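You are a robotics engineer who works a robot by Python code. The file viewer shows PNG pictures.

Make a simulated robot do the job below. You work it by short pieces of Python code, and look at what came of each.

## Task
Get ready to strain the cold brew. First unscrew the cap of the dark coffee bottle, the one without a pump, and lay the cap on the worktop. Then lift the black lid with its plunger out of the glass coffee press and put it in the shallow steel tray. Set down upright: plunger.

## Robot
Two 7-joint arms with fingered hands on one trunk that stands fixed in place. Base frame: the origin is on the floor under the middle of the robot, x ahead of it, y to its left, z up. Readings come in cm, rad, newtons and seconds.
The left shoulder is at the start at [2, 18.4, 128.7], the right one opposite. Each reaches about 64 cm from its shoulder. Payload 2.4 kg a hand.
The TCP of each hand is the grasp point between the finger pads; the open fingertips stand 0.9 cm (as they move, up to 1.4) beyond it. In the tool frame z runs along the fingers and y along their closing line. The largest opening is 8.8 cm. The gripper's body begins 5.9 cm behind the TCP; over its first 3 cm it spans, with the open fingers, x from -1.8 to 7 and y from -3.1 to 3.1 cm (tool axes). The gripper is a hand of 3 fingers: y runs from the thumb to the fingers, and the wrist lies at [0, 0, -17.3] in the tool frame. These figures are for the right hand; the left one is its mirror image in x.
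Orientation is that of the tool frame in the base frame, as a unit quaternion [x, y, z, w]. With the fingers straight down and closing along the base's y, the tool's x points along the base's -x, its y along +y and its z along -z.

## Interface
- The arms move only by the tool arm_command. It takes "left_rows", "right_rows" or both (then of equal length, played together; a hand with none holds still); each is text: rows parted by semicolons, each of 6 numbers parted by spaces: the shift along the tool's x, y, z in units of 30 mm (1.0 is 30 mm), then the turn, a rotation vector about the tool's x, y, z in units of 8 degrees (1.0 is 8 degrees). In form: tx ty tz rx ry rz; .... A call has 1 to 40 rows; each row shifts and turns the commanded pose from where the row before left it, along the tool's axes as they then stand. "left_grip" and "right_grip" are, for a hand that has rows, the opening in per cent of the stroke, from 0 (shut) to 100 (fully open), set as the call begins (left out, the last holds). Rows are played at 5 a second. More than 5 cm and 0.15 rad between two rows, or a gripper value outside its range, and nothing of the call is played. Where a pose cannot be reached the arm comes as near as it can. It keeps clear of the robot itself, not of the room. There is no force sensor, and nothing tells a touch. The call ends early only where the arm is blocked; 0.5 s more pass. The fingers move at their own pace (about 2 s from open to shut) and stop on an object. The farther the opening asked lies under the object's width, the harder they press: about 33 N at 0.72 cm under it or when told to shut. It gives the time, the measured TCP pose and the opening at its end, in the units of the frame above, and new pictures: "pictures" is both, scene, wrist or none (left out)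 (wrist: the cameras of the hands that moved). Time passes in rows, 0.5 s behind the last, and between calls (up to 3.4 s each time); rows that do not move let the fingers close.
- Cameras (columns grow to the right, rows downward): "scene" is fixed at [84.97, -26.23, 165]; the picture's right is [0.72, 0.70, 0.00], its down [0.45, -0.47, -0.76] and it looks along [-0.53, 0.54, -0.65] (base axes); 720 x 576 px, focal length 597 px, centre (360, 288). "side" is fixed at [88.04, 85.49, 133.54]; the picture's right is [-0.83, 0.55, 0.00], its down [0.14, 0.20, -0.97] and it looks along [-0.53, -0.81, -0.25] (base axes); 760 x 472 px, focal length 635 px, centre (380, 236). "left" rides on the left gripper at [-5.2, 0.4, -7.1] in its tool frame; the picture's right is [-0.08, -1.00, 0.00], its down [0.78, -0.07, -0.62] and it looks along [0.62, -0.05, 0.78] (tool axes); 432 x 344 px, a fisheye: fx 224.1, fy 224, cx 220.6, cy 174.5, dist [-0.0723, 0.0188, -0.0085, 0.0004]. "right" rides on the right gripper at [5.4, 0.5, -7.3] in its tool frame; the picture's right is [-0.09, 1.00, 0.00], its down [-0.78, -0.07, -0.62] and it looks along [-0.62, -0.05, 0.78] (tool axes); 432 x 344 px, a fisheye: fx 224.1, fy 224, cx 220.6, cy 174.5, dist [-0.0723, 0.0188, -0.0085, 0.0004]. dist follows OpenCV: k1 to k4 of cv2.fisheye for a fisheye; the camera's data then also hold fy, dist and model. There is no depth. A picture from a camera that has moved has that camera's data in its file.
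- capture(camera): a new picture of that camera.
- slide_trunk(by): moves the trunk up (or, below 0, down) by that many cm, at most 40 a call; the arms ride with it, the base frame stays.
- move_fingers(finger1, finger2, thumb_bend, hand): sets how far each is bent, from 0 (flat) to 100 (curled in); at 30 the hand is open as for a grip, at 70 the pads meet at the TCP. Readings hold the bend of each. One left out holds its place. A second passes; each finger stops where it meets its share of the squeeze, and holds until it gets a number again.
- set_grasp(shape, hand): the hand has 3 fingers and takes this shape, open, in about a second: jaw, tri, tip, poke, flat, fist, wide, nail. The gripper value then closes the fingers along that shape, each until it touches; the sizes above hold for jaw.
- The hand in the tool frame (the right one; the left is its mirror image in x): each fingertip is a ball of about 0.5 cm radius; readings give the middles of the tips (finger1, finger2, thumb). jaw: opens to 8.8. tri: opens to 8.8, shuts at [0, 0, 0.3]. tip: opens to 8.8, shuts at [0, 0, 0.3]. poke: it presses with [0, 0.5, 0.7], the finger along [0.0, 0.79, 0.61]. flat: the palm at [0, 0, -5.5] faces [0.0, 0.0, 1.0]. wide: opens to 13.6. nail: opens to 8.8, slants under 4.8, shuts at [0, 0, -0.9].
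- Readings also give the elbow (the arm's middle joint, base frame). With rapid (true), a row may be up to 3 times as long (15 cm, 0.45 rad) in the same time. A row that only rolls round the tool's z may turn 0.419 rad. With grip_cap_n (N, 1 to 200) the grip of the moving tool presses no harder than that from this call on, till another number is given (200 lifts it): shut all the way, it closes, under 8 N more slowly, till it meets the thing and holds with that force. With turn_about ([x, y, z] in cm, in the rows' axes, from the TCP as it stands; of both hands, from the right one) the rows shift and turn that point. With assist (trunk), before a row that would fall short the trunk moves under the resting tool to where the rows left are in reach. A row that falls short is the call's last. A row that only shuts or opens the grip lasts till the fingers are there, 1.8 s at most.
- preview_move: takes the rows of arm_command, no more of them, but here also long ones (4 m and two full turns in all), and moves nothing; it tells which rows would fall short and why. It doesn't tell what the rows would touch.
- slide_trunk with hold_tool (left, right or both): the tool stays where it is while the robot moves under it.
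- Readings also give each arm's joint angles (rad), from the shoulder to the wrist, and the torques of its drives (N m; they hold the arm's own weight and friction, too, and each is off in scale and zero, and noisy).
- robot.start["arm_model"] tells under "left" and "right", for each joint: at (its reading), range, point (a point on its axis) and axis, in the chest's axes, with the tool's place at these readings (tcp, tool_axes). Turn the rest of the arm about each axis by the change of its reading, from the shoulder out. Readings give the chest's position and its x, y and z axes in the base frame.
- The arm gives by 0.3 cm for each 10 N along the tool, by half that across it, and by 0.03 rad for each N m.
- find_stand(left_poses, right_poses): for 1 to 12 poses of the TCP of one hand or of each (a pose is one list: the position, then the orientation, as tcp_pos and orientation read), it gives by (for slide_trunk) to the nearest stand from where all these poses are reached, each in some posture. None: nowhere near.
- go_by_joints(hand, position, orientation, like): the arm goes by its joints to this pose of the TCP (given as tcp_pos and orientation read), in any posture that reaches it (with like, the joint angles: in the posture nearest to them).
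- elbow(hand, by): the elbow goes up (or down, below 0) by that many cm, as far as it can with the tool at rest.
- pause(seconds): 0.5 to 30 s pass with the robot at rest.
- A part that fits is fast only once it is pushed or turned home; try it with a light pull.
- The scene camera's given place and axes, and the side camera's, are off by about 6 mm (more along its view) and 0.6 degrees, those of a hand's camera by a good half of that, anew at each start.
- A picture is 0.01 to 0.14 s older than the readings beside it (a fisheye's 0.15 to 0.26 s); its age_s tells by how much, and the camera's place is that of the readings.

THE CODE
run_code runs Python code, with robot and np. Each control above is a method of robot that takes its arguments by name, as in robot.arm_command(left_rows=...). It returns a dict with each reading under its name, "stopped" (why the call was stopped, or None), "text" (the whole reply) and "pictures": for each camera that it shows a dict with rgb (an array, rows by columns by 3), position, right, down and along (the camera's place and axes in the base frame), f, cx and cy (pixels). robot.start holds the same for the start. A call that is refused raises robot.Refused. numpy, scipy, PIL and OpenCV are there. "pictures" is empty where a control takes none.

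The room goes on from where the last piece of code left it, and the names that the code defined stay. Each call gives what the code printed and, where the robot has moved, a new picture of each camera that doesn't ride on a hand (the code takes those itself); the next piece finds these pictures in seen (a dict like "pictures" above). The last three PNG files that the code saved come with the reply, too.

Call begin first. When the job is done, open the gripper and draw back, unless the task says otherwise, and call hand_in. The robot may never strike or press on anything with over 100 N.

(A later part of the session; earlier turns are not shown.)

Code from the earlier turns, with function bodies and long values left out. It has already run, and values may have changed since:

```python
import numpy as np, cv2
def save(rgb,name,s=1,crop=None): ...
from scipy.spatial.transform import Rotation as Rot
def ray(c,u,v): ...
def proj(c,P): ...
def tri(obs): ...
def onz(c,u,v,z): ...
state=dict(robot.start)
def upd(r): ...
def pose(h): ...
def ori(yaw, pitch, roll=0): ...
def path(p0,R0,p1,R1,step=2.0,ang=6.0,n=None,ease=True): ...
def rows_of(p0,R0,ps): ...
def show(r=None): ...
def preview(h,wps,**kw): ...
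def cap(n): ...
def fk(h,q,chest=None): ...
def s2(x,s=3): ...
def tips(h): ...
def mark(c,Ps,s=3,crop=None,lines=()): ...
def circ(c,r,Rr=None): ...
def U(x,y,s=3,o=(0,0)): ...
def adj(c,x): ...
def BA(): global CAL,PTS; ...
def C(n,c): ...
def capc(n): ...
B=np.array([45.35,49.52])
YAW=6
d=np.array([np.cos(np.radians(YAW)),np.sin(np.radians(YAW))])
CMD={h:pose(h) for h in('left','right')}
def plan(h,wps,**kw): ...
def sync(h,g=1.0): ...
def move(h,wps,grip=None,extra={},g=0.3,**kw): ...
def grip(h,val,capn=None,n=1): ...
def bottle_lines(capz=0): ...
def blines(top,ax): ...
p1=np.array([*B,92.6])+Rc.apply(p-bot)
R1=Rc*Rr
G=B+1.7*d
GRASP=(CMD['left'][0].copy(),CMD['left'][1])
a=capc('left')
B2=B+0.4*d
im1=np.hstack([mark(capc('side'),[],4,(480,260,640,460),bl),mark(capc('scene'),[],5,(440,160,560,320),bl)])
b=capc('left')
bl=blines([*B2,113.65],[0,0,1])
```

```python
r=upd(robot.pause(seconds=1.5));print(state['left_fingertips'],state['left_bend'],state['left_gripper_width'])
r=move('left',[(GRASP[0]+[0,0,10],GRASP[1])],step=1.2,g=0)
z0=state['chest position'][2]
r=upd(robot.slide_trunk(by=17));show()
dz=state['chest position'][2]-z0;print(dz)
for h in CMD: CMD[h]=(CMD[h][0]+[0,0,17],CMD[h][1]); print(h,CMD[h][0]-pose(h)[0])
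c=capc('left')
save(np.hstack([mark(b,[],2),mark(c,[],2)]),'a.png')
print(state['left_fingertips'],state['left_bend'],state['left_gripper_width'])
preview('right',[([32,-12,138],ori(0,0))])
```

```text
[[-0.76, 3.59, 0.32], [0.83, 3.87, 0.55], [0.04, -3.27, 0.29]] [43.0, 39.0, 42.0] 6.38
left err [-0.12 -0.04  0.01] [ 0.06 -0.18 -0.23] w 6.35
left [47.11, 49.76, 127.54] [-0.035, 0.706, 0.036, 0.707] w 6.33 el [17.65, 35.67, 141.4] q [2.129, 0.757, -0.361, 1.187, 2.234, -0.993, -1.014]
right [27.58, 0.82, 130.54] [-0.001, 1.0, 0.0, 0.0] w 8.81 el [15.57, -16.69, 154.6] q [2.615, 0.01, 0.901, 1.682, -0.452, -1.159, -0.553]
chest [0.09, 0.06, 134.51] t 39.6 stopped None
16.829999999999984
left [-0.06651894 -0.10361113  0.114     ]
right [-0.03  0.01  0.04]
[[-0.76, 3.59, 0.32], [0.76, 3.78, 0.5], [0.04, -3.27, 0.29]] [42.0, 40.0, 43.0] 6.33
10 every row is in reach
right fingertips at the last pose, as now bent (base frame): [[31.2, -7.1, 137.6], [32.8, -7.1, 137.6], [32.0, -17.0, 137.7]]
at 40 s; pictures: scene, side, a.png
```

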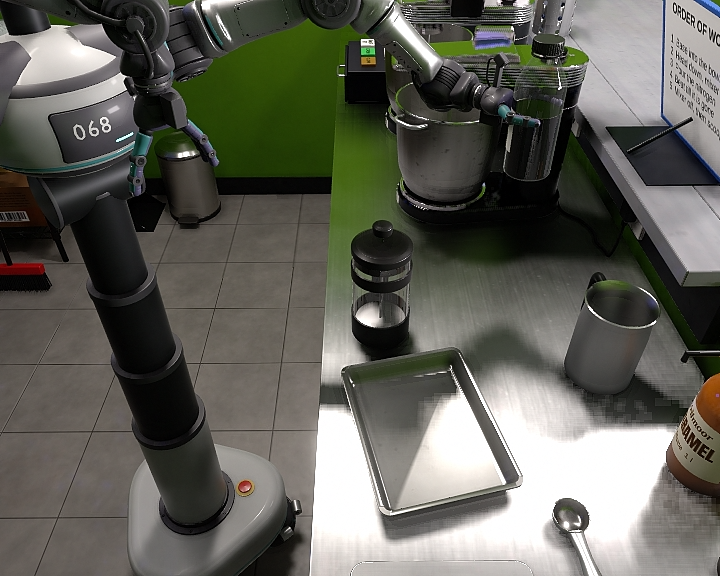

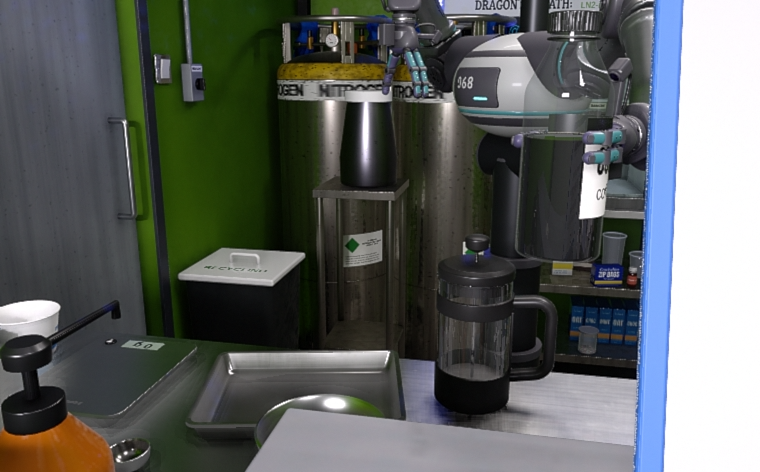

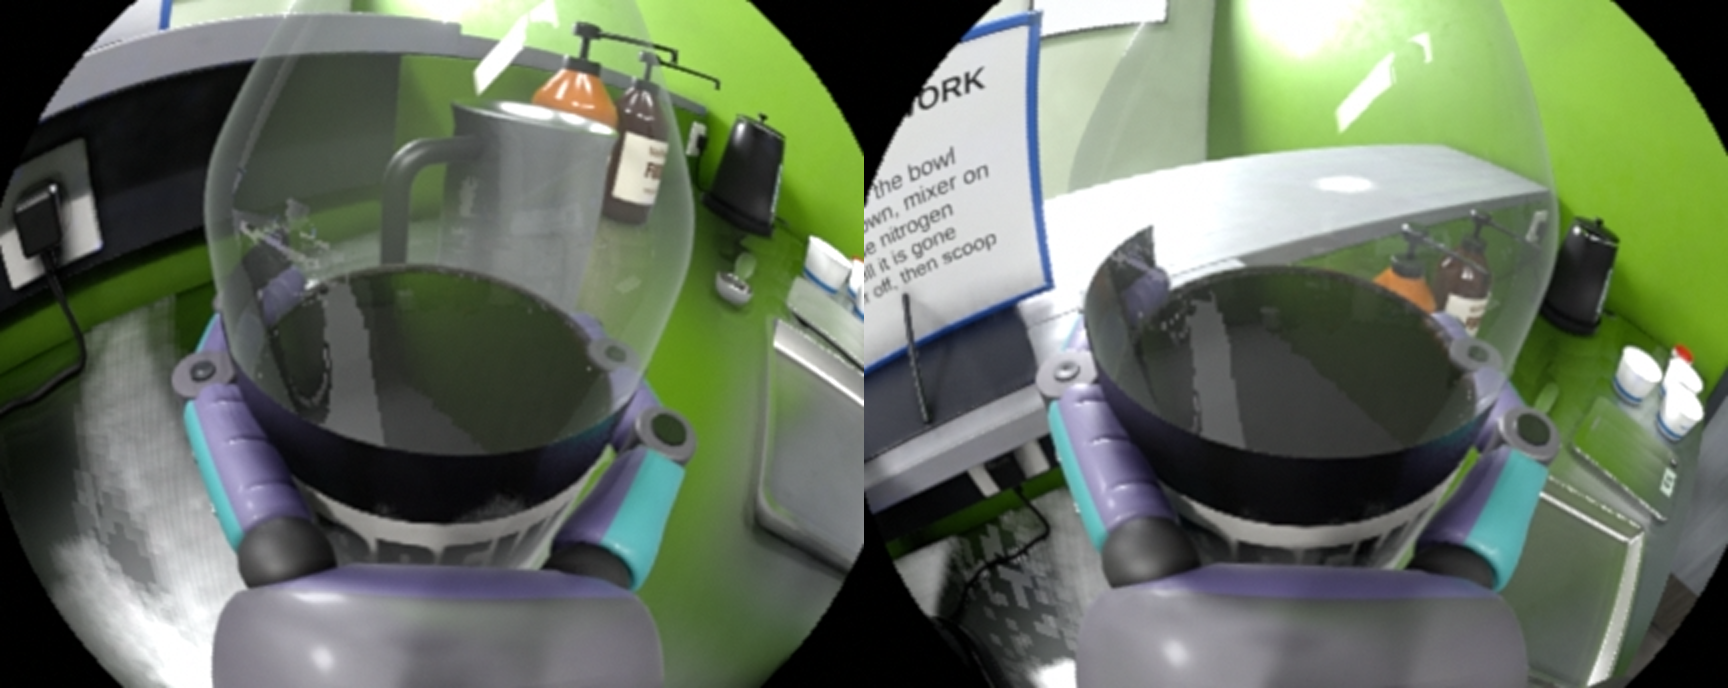

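```python
r=move('right',[([31,-14,136],ori(0,0))]);show()
preview('left',[([45,28,127.6],ori(-8,90)),([38,6,127.6],ori(-30,90)),([37,4,117],ori(-30,90))],step=1.8)
r=move('left',[([45,28,127.6],ori(-8,90))],step=1.8,g=0);show()
```

```text
right err [ 0.05  0.12 -0.1 ] [-0.    0.    0.11] w 8.81
left [47.01, 49.74, 127.66] [-0.035, 0.706, 0.036, 0.707] w 6.33 el [17.65, 35.67, 141.4] q [2.133, 0.756, -0.365, 1.189, 2.234, -0.993, -1.014]
right [31.05, -13.88, 135.9] [-0.001, 1.0, 0.0, 0.0] w 8.81 el [12.89, -27.1, 154.22] q [2.73, 0.428, 0.696, 1.679, -0.588, -1.417, -0.887]
chest [0.1, 0.04, 134.52] t 42.2 stopped None
39 every row is in reach
left fingertips at the last pose, as now bent (base frame): [[39.1, 7.0, 117.8], [39.4, 7.1, 116.2], [35.6, 1.1, 117.0]]
left err [ 0.03 -0.16  0.11] [ 0.14 -0.25  0.05] w 6.33
left [45.03, 27.84, 127.71] [0.05, 0.704, -0.048, 0.707] w 6.33 el [18.59, 29.45, 148.12] q [2.358, 0.461, -0.202, 2.0, 2.506, -1.257, -1.553]
right [30.96, -14.03, 135.77] [-0.001, 1.0, 0.0, 0.0] w 8.81 el [12.64, -26.77, 154.59] q [2.728, 0.429, 0.695, 1.681, -0.592, -1.414, -0.887]
chest [0.08, 0.06, 134.71] t 45.6 stopped None
at 46 s; pictures: scene, side
```

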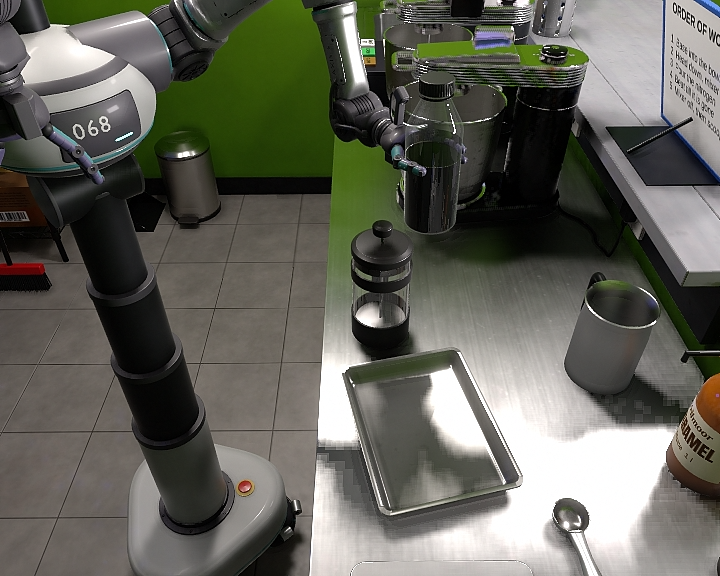

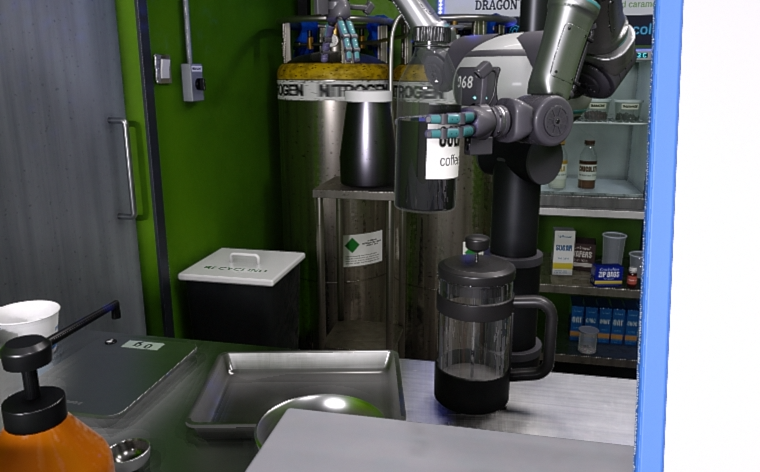

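```python
r=upd(robot.elbow(hand='left',by=-9));show()
print(CMD['left'][0]-pose('left')[0])
r=move('left',[([39,7,126],ori(-32,90))],step=1.8,g=0);show()
r=move('left',[([37.5,4,117],ori(-35,90))],step=1.8,g=0.3);show()
```

```text
left [45.01, 28.04, 127.74] [0.049, 0.704, -0.047, 0.707] w 6.32 el [11.57, 39.99, 139.47] q [2.241, 1.171, 0.431, 1.998, 2.443, -0.761, -2.262]
right [30.95, -14.01, 135.77] [-0.001, 1.0, 0.0, 0.0] w 8.81 el [12.64, -26.77, 154.59] q [2.726, 0.429, 0.695, 1.682, -0.592, -1.41, -0.887]
chest [0.05, 0.09, 134.83] t 47.0 stopped None
[-0.01 -0.04 -0.14]
left err [-0.04 -0.05  0.06] [-0.1  -0.06  0.05] w 6.28
left [38.96, 6.95, 126.06] [0.194, 0.679, -0.195, 0.68] w 6.28 el [20.38, 32.66, 140.36] q [1.986, 0.703, 0.648, 2.286, 2.522, -1.1, -2.349]
right [30.96, -14.03, 135.78] [-0.001, 1.0, 0.0, 0.0] w 8.81 el [12.91, -26.67, 154.28] q [2.728, 0.428, 0.696, 1.677, -0.59, -1.417, -0.888]
chest [-0.01, 0.04, 134.66] t 50.3 stopped None
left err [-0.03  0.11  0.04] [-0.1  -0.05  0.03] w 6.28
left [37.47, 4.11, 117.04] [0.212, 0.674, -0.213, 0.675] w 6.28 el [23.9, 28.75, 134.02] q [1.621, 0.506, 0.637, 2.072, 2.328, -1.283, -2.3]
right [30.96, -14.05, 135.77] [-0.001, 1.0, 0.0, 0.0] w 8.81 el [12.91, -26.67, 154.28] q [2.728, 0.429, 0.696, 1.677, -0.59, -1.417, -0.888]
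chest [-0.0, 0.03, 134.66] t 52.2 stopped None
at 52 s; pictures: scene, side
```

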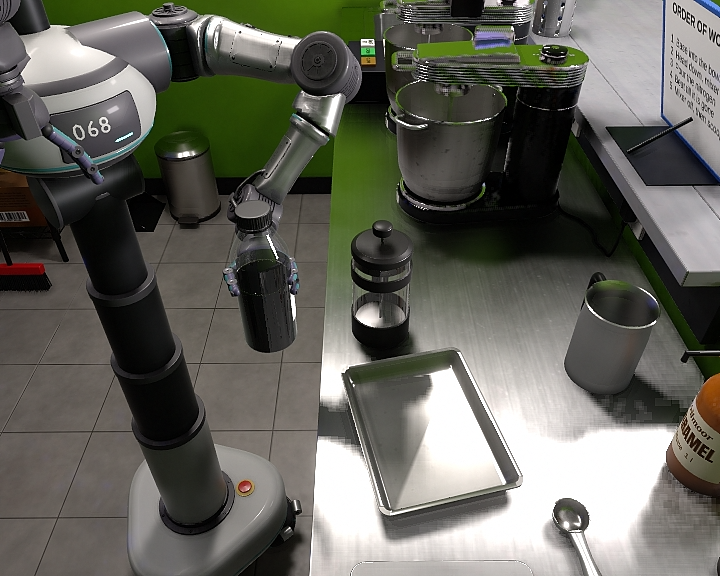

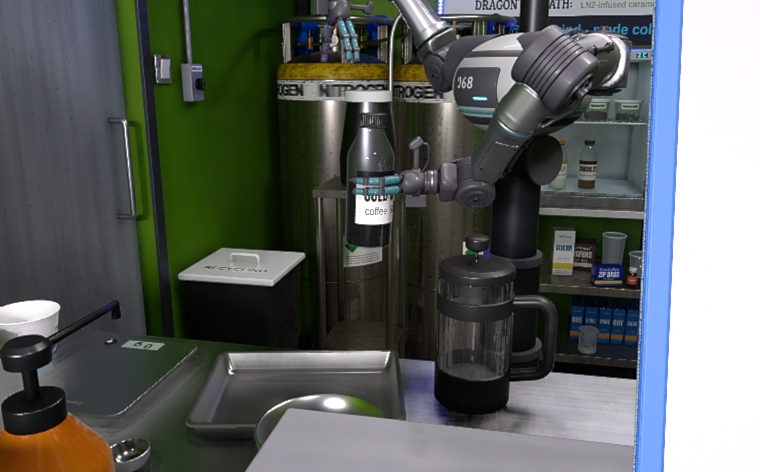

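```python
pl,Rl=pose('left')
captop=pl+Rl.apply([-10.4,0,-1.6]);print(captop)
r=move('right',[([captop[0],captop[1],135],ori(0,0))]);show()
r1=capc('right');s1=capc('scene');d1=capc('side')
bl=blines(captop,[0,0,1])
save(mark(r1,tips('right'),3,None,bl),'a.png')
save(np.hstack([mark(d1,tips('right'),5,(320,50,440,260),bl),mark(s1,tips('right'),5,(190,150,330,360),bl)]),'b.png')
```

```text
[ 36.14933222   5.04556779 127.43714141]
right err [-0.16 -0.12  0.01] [0. 0. 0.] w 8.81
left [37.51, 4.11, 117.05] [0.211, 0.674, -0.213, 0.675] w 6.28 el [23.9, 28.75, 134.02] q [1.623, 0.504, 0.639, 2.07, 2.33, -1.281, -2.299]
right [35.99, 4.93, 135.01] [0.0, 1.0, 0.0, 0.0] w 8.81 el [19.5, -9.5, 148.78] q [2.321, -0.304, 0.834, 0.726, -0.417, -1.632, -0.805]
chest [-0.0, 0.04, 134.66] t 55.1 stopped None
at 55 s; pictures: scene, side, a.png, b.png
```

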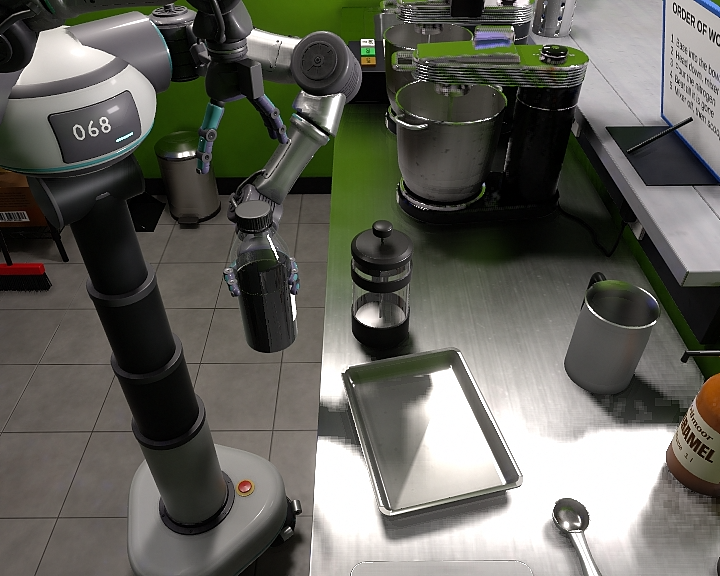

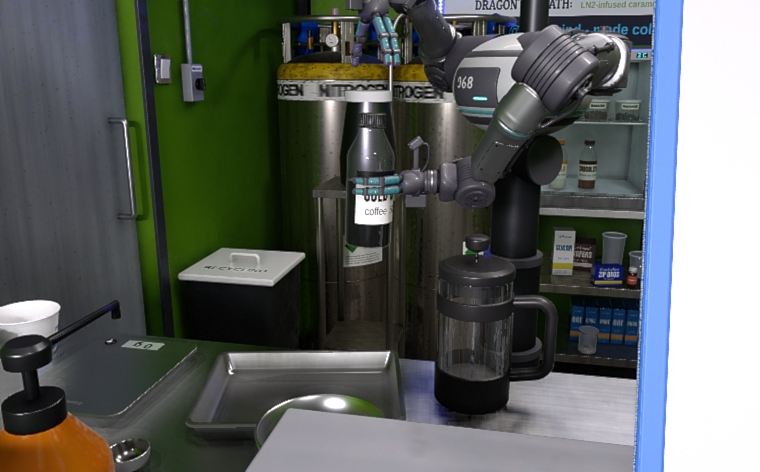

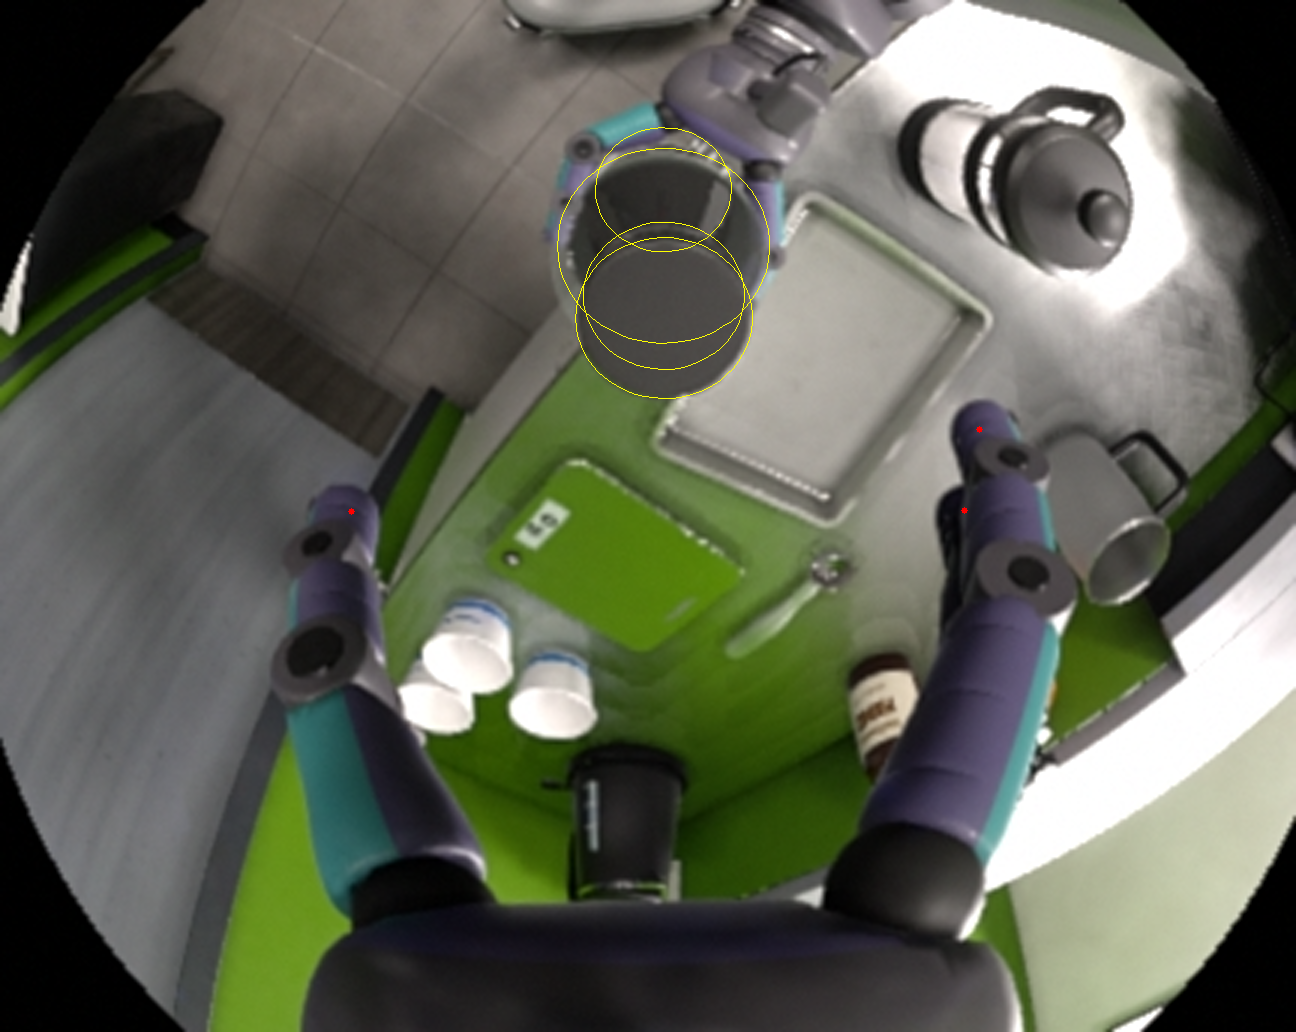

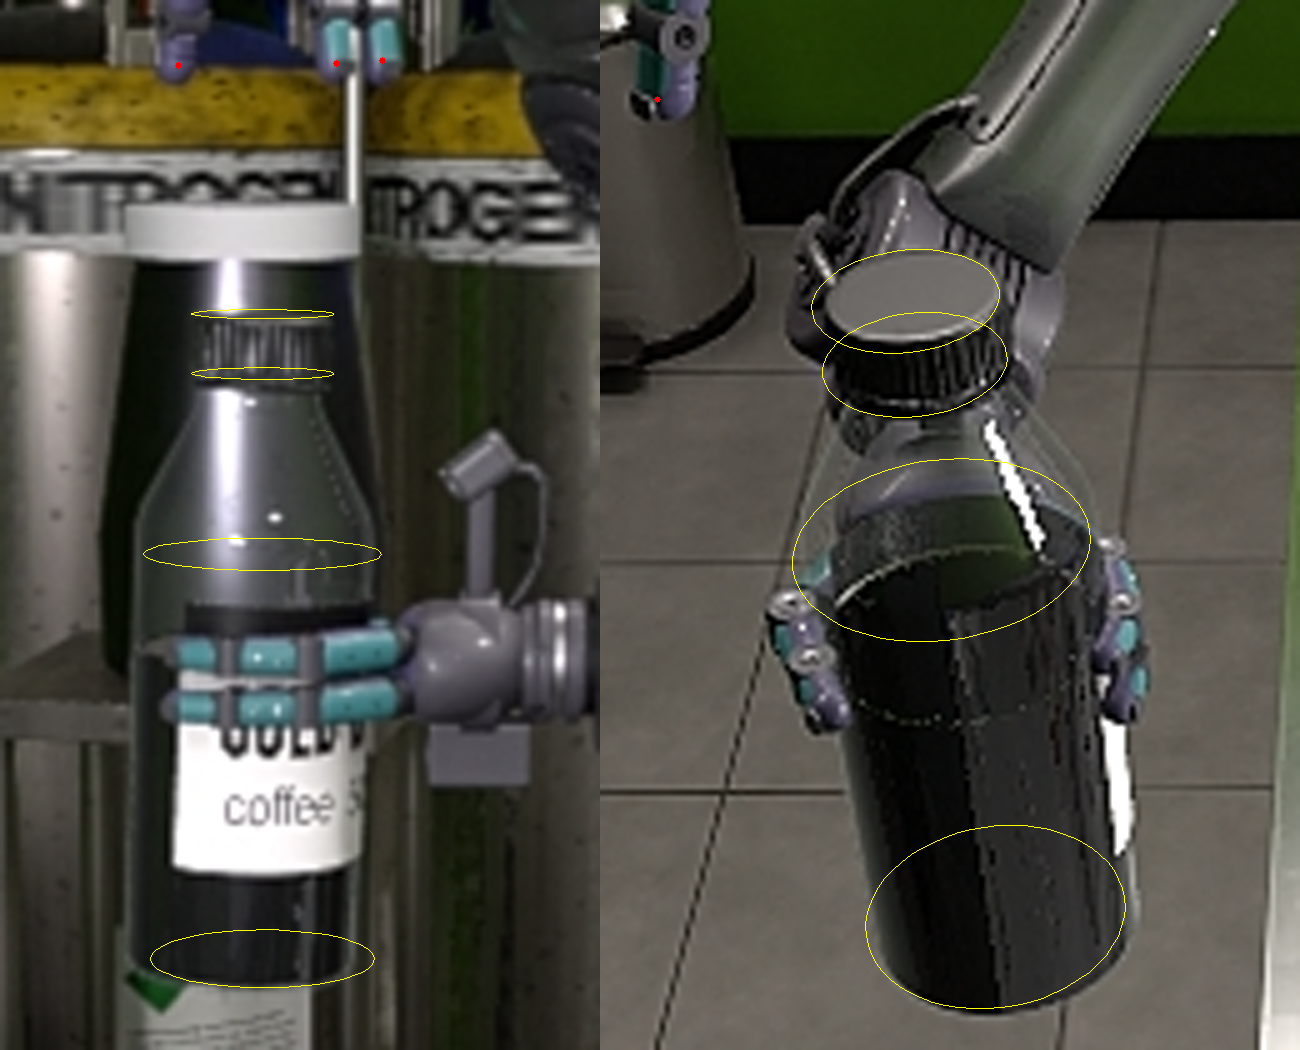

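```python
r=move('left',[([36,1,117],ori(-37,88.5))],step=1.0,g=0.3)
pl,Rl=pose('left')
captop=pl+Rl.apply([-10.4,0,-1.62]);print(captop)
r=move('right',[([captop[0],captop[1],131.5],ori(0,0))],step=1.2);show()
views=[capc('right')]
for roll in (60,120,185):
    r=move('right',[([captop[0],captop[1],131.5],ori(0,0,roll))],ang=8);print(state['right_joint angles'])
    views.append(capc('right'))
bl=blines(captop,[0,0,1])
ims=[mark(v,[],3,(120,50,320,210),bl[:1]) for v in views]
save(np.vstack([np.hstack(ims[:2]),np.hstack(ims[2:])]),'a.png')
s1=capc('scene');d1=capc('side')
save(np.hstack([mark(d1,tips('right'),5,(310,50,430,260),bl),mark(s1,tips('right'),5,(150,150,290,360),bl)]),'b.png')
```

```text
left err [ 0.12 -0.13  0.  ] [ 0.07 -0.07  0.13] w 6.28
[ 35.02912185   1.66484931 127.43851519]
right err [-0.09 -0.03 -0.05] [0.   0.   0.11] w 8.81
left [36.13, 0.88, 117.0] [0.226, 0.68, -0.22, 0.662] w 6.3 el [24.83, 26.94, 133.4] q [1.597, 0.429, 0.693, 2.103, 2.409, -1.297, -2.384]
right [34.94, 1.63, 131.45] [-0.001, 1.0, 0.0, 0.0] w 8.81 el [19.11, -14.1, 150.92] q [2.396, -0.106, 0.845, 1.185, -0.483, -1.372, -0.735]
chest [0.09, 0.01, 134.65] t 58.5 stopped None
right err [ 0.06 -0.07  0.01] [-0.08  0.31 -0.  ] w 8.81
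[2.496, -0.22, 0.618, 1.178, -0.211, -1.323, 0.152]
right err [ 0.09 -0.09  0.05] [0.1  0.06 0.  ] w 8.81
[2.517, -0.251, 0.562, 1.176, -0.145, -1.316, 1.157]
right err [ 0.03  0.01 -0.06] [ 0.    0.   -0.04] w 8.81
[2.513, -0.236, 0.592, 1.187, -0.176, -1.311, 2.313]
at 66 s; pictures: scene, side, a.png, b.png
```

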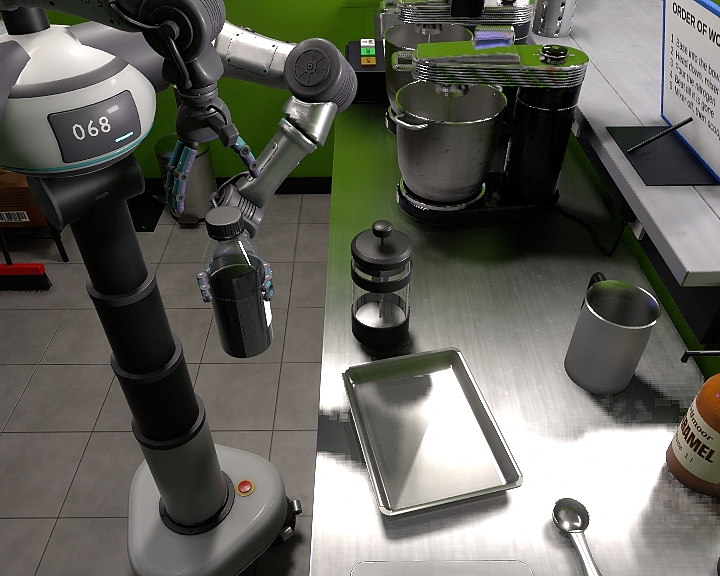

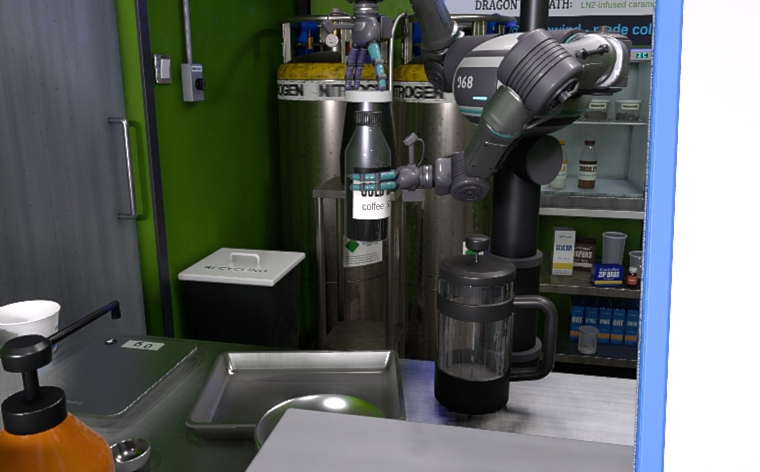

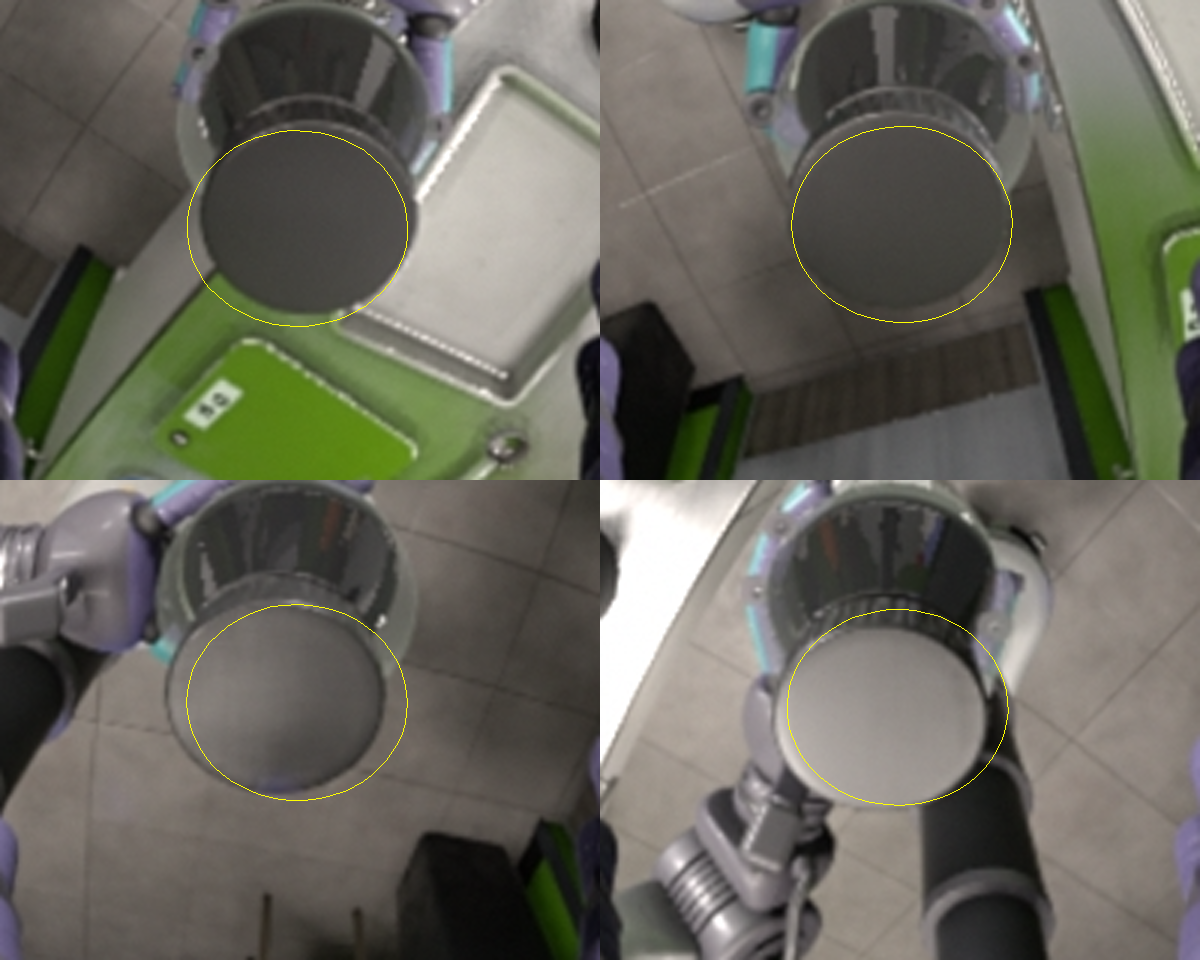

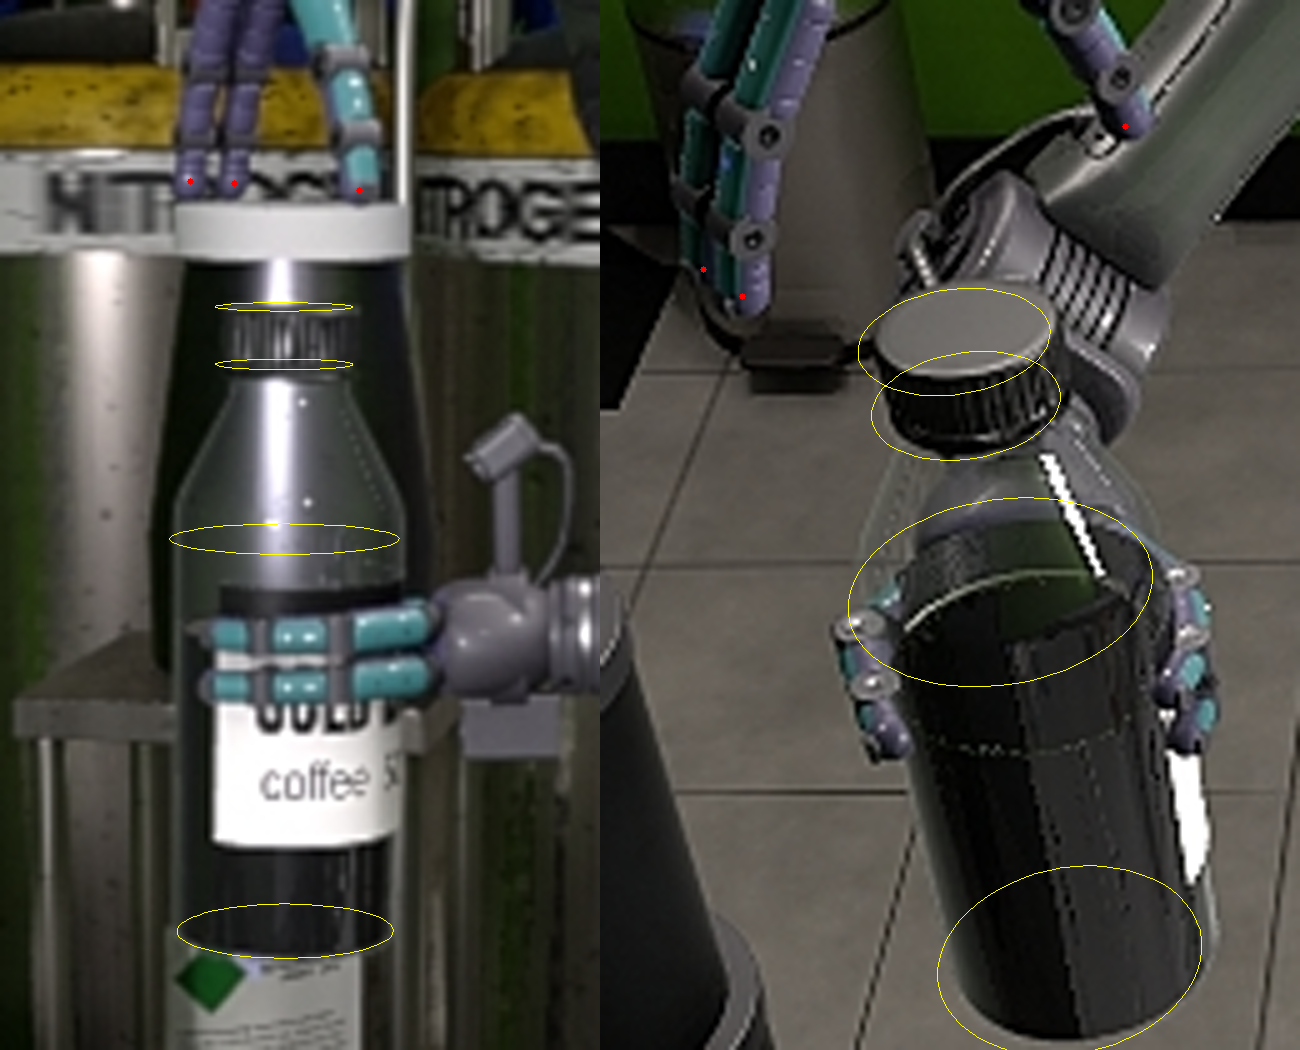

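```python
o=(120,50)
obs=[(views[0],*U(310,217,3,o)),(views[1],*U(298,207,3,o)),(views[2],*U(277,212,3,o)),(views[3],*U(282,236,3,o))]
print(tri(obs));print([onz(*x,127.4) for x in obs])
print(tri([(s1,*U(965-600,328,5,(150,150))),(d1,*U(290,308,5,(310,50)))]))
```

```text
(array([ 34.83,   1.98, 127.08]), [0.04, 0.04, 0.06, 0.03])
[array([ 34.7 ,   1.94, 127.4 ]), array([ 34.77,   2.07, 127.4 ]), array([ 34.91,   2.15, 127.4 ]), array([ 35.  ,   1.96, 127.4 ])]
(array([ 34.97,   2.03, 127.47]), [0.08, 0.08])
at 66 s; pictures: none, as the robot has not moved
```

```python
CC=np.array([34.84,2.0]);roll=202
r=move('right',[([*CC,130],ori(0,0,roll))],grip=78,step=1,ang=6)
r=move('right',[([*CC,126.55],ori(0,0,roll))],step=0.8);show()
a=capc('right');d1=capc('side');s1=capc('scene')
im1=np.hstack([mark(d1,tips('right'),5,(310,60,430,200)),mark(s1,tips('right'),5,(150,150,290,290))])
la=capc('left')
grip('right',0,n=3)
r=upd(robot.pause(seconds=1.0));show();print(state['right_fingertips'],state['right_joint torques'],state['left_joint torques'])
b=capc('right');d1=capc('side');s1=capc('scene')
im2=np.hstack([mark(d1,tips('right'),5,(310,60,430,200)),mark(s1,tips('right'),5,(150,150,290,290))])
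save(np.hstack([mark(a,tips('right'),2,None,[circ([*CC,127.3],2.1)]),mark(b,[],2)]),'a.png');save(np.vstack([im1,im2]),'b.png')
```

```text
right err [ 0.06 -0.13  0.08] [0.13 0.09 0.1 ] w 6.64
right err [-0.05 -0.2   0.18] [0.13 0.09 0.21] w 6.65
left [36.12, 0.89, 117.0] [0.226, 0.68, -0.22, 0.662] w 6.3 el [24.68, 26.81, 133.28] q [1.597, 0.429, 0.693, 2.103, 2.409, -1.297, -2.384]
right [34.79, 1.8, 126.73] [0.982, -0.189, -0.001, -0.001] w 6.65 el [17.18, -9.97, 151.0] q [2.489, -0.305, 0.501, 1.311, -0.087, -1.124, 2.564]
chest [0.08, 0.02, 134.65] t 69.5 stopped None
right w 3.33 [57.0, 56.0, 52.0] [[0.84, 1.96, 0.35], [-0.72, 2.09, 0.32], [-0.04, -2.44, 0.27]] [34.86, 1.99, 126.67] None
left [36.09, 0.88, 117.02] [0.227, 0.678, -0.223, 0.663] w 6.3 el [24.68, 26.81, 133.28] q [1.599, 0.429, 0.691, 2.101, 2.4, -1.293, -2.379]
right [34.86, 1.99, 126.67] [0.982, -0.19, -0.001, 0.0] w 3.31 el [17.18, -9.97, 151.0] q [2.489, -0.309, 0.499, 1.309, -0.086, -1.126, 2.566]
chest [0.08, 0.02, 134.65] t 72.9 stopped None
[[0.84, 1.96, 0.35], [-0.72, 2.09, 0.32], [0.03, -2.34, 0.21]] [8.33, 3.74, 0.61, -2.5, 0.09, 0.14, -0.11] [6.95, -0.47, 2.67, 0.52, -0.69, -0.41, -0.06]
at 73 s; pictures: scene, side, a.png, b.png
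```

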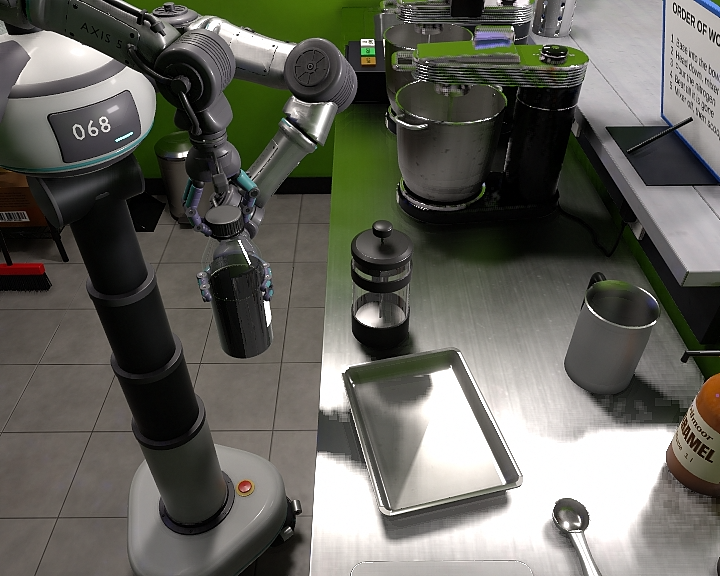

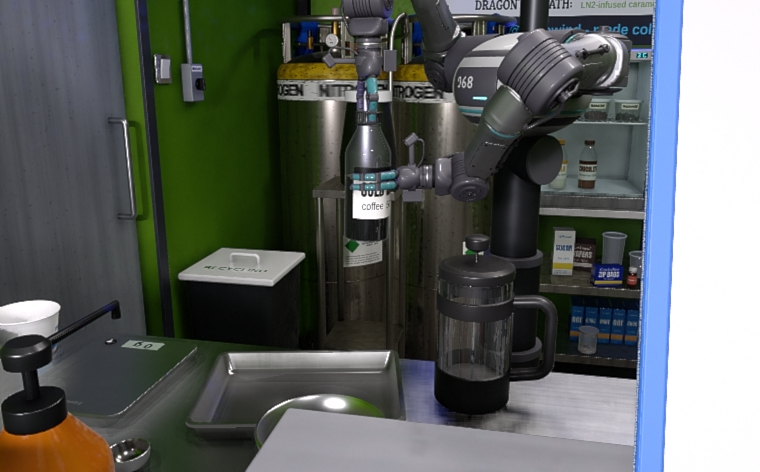

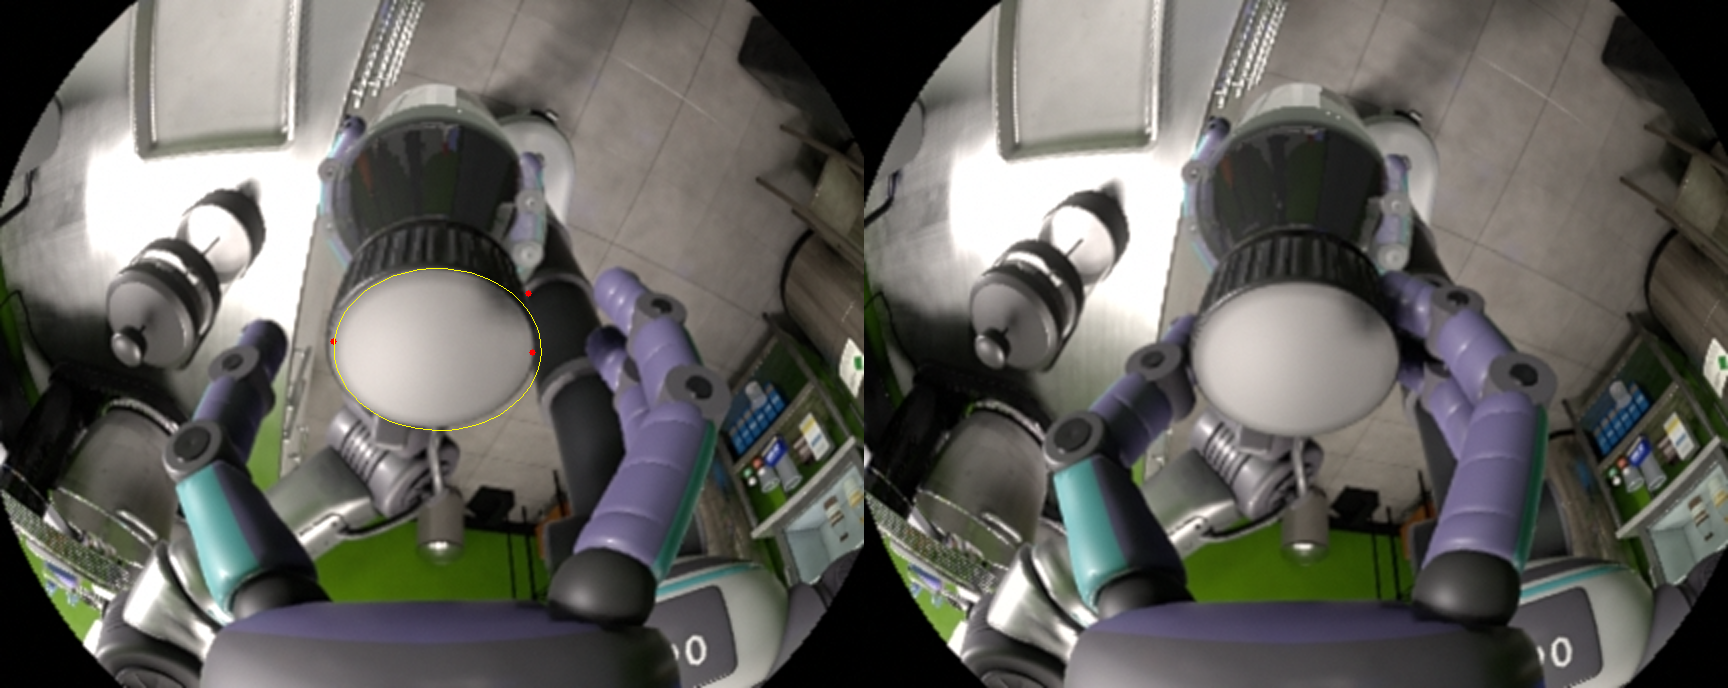

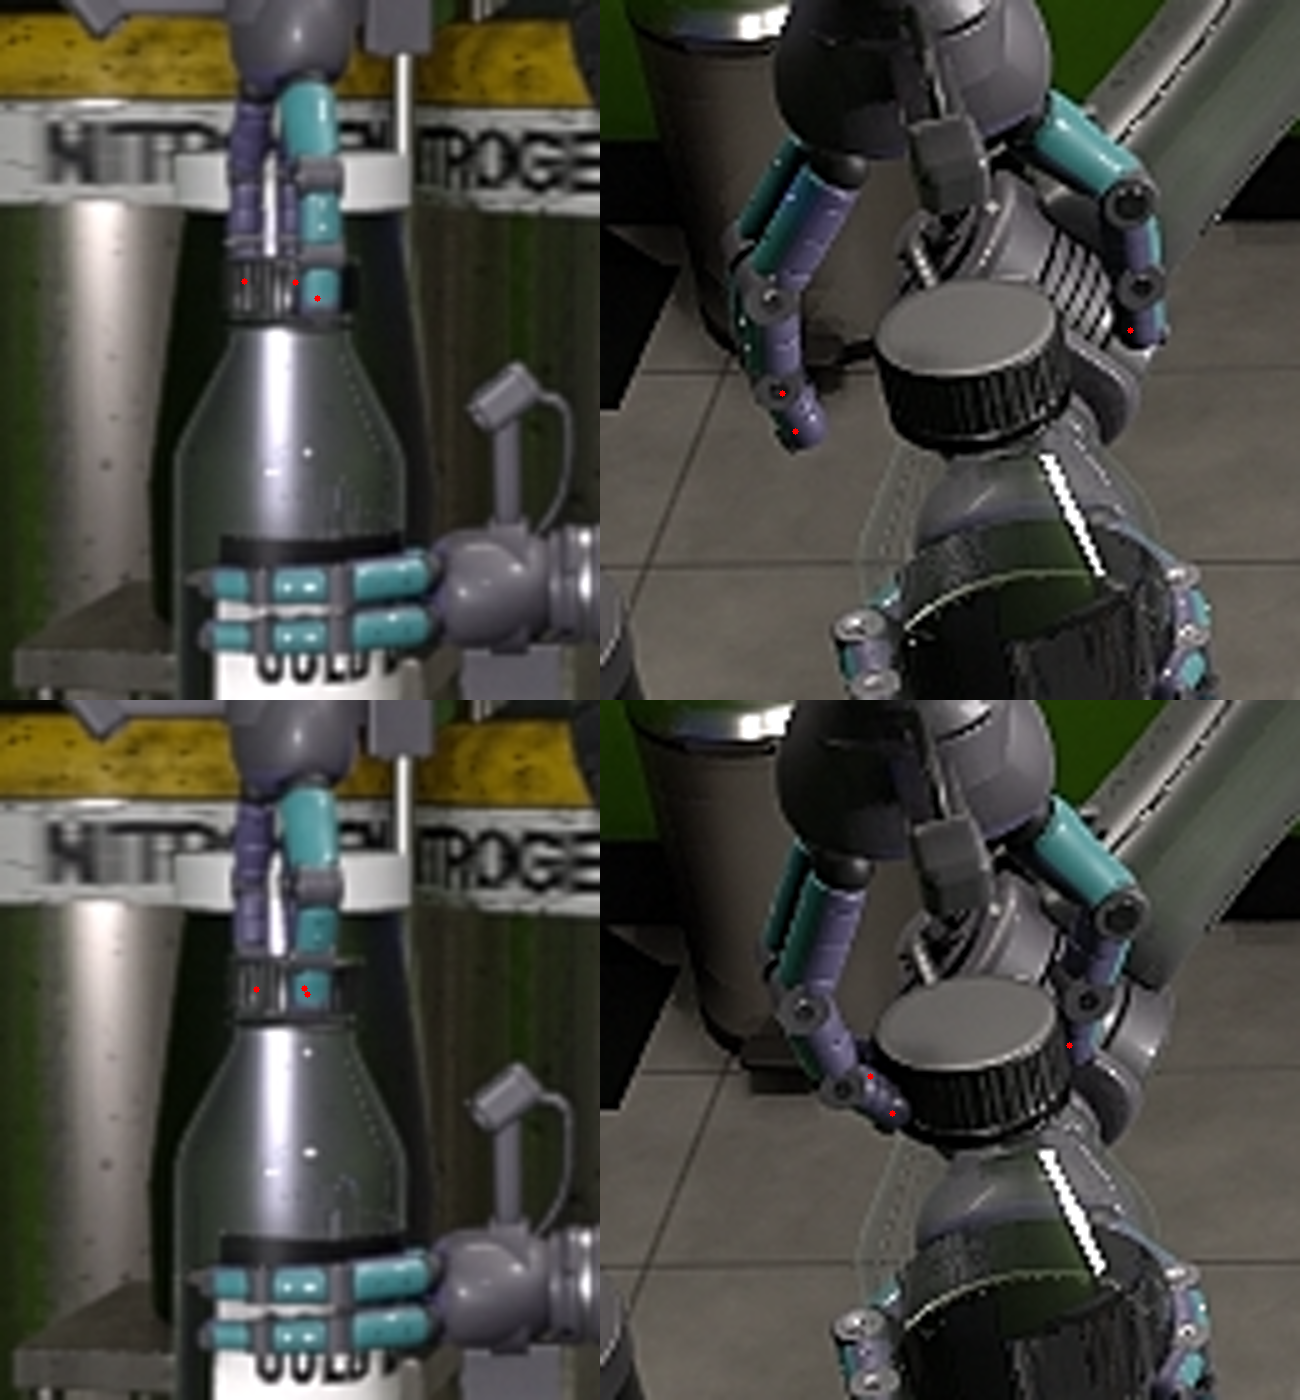

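```python
def turn(deg,step=5,rise=0.0):
    global roll
    n=int(np.ceil(abs(deg)/step))
    rows=['0 0 %.5f 0 0 %.5f'%(-rise/n/3,-deg/n/8)]*n
    r=upd(robot.arm_command(right_rows=';'.join(rows)))
    p,Rr=CMD['right'];CMD['right']=(p+Rr.apply([0,0,-rise]),Rr*Rot.from_euler('z',-deg,degrees=True));roll-=deg
    print('roll',roll,'stop',r['stopped'],'R',state['right_tcp_pos'],'q7',state['right_joint angles'][6],'w',state['right_gripper_width'],'tq',state['right_joint torques'],'L',state['left_tcp_pos'],state['left_joint torques'])
    return r
ims=[mark(capc('right'),[],2,(110,30,330,230))];ls_=[mark(capc('side'),[],4,(320,90,430,250))]
for k in range(3):
    turn(10,4,0.007)
    ims.append(mark(capc('right'),[],2,(110,30,330,230)));ls_.append(mark(capc('side'),[],4,(320,90,430,250)))
save(np.vstack([np.hstack(ims),np.hstack(ls_)]),'a.png')
```

```text
roll 192 stop None R [34.89, 1.97, 126.62] q7 2.435 w 3.28 tq [7.59, 2.72, 0.58, -2.14, -0.06, -0.02, -0.43] L [36.14, 0.9, 116.98] [7.54, 0.0, 2.58, 0.27, -0.91, -0.3, 0.09]
roll 182 stop None R [34.86, 1.94, 126.66] q7 2.304 w 3.28 tq [7.51, 2.65, 0.59, -2.03, -0.05, -0.11, -0.31] L [36.13, 0.89, 117.01] [7.28, 0.34, 2.57, 0.08, -0.79, -0.43, 0.12]
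roll 172 stop None R [34.76, 2.06, 126.54] q7 2.155 w 3.28 tq [8.38, 2.55, 0.94, -1.58, 0.13, 0.1, -0.09] L [36.13, 0.92, 116.97] [7.9, 0.13, 3.06, 0.32, -0.87, -0.62, 0.06]
at 76 s; pictures: scene, side, a.png
```

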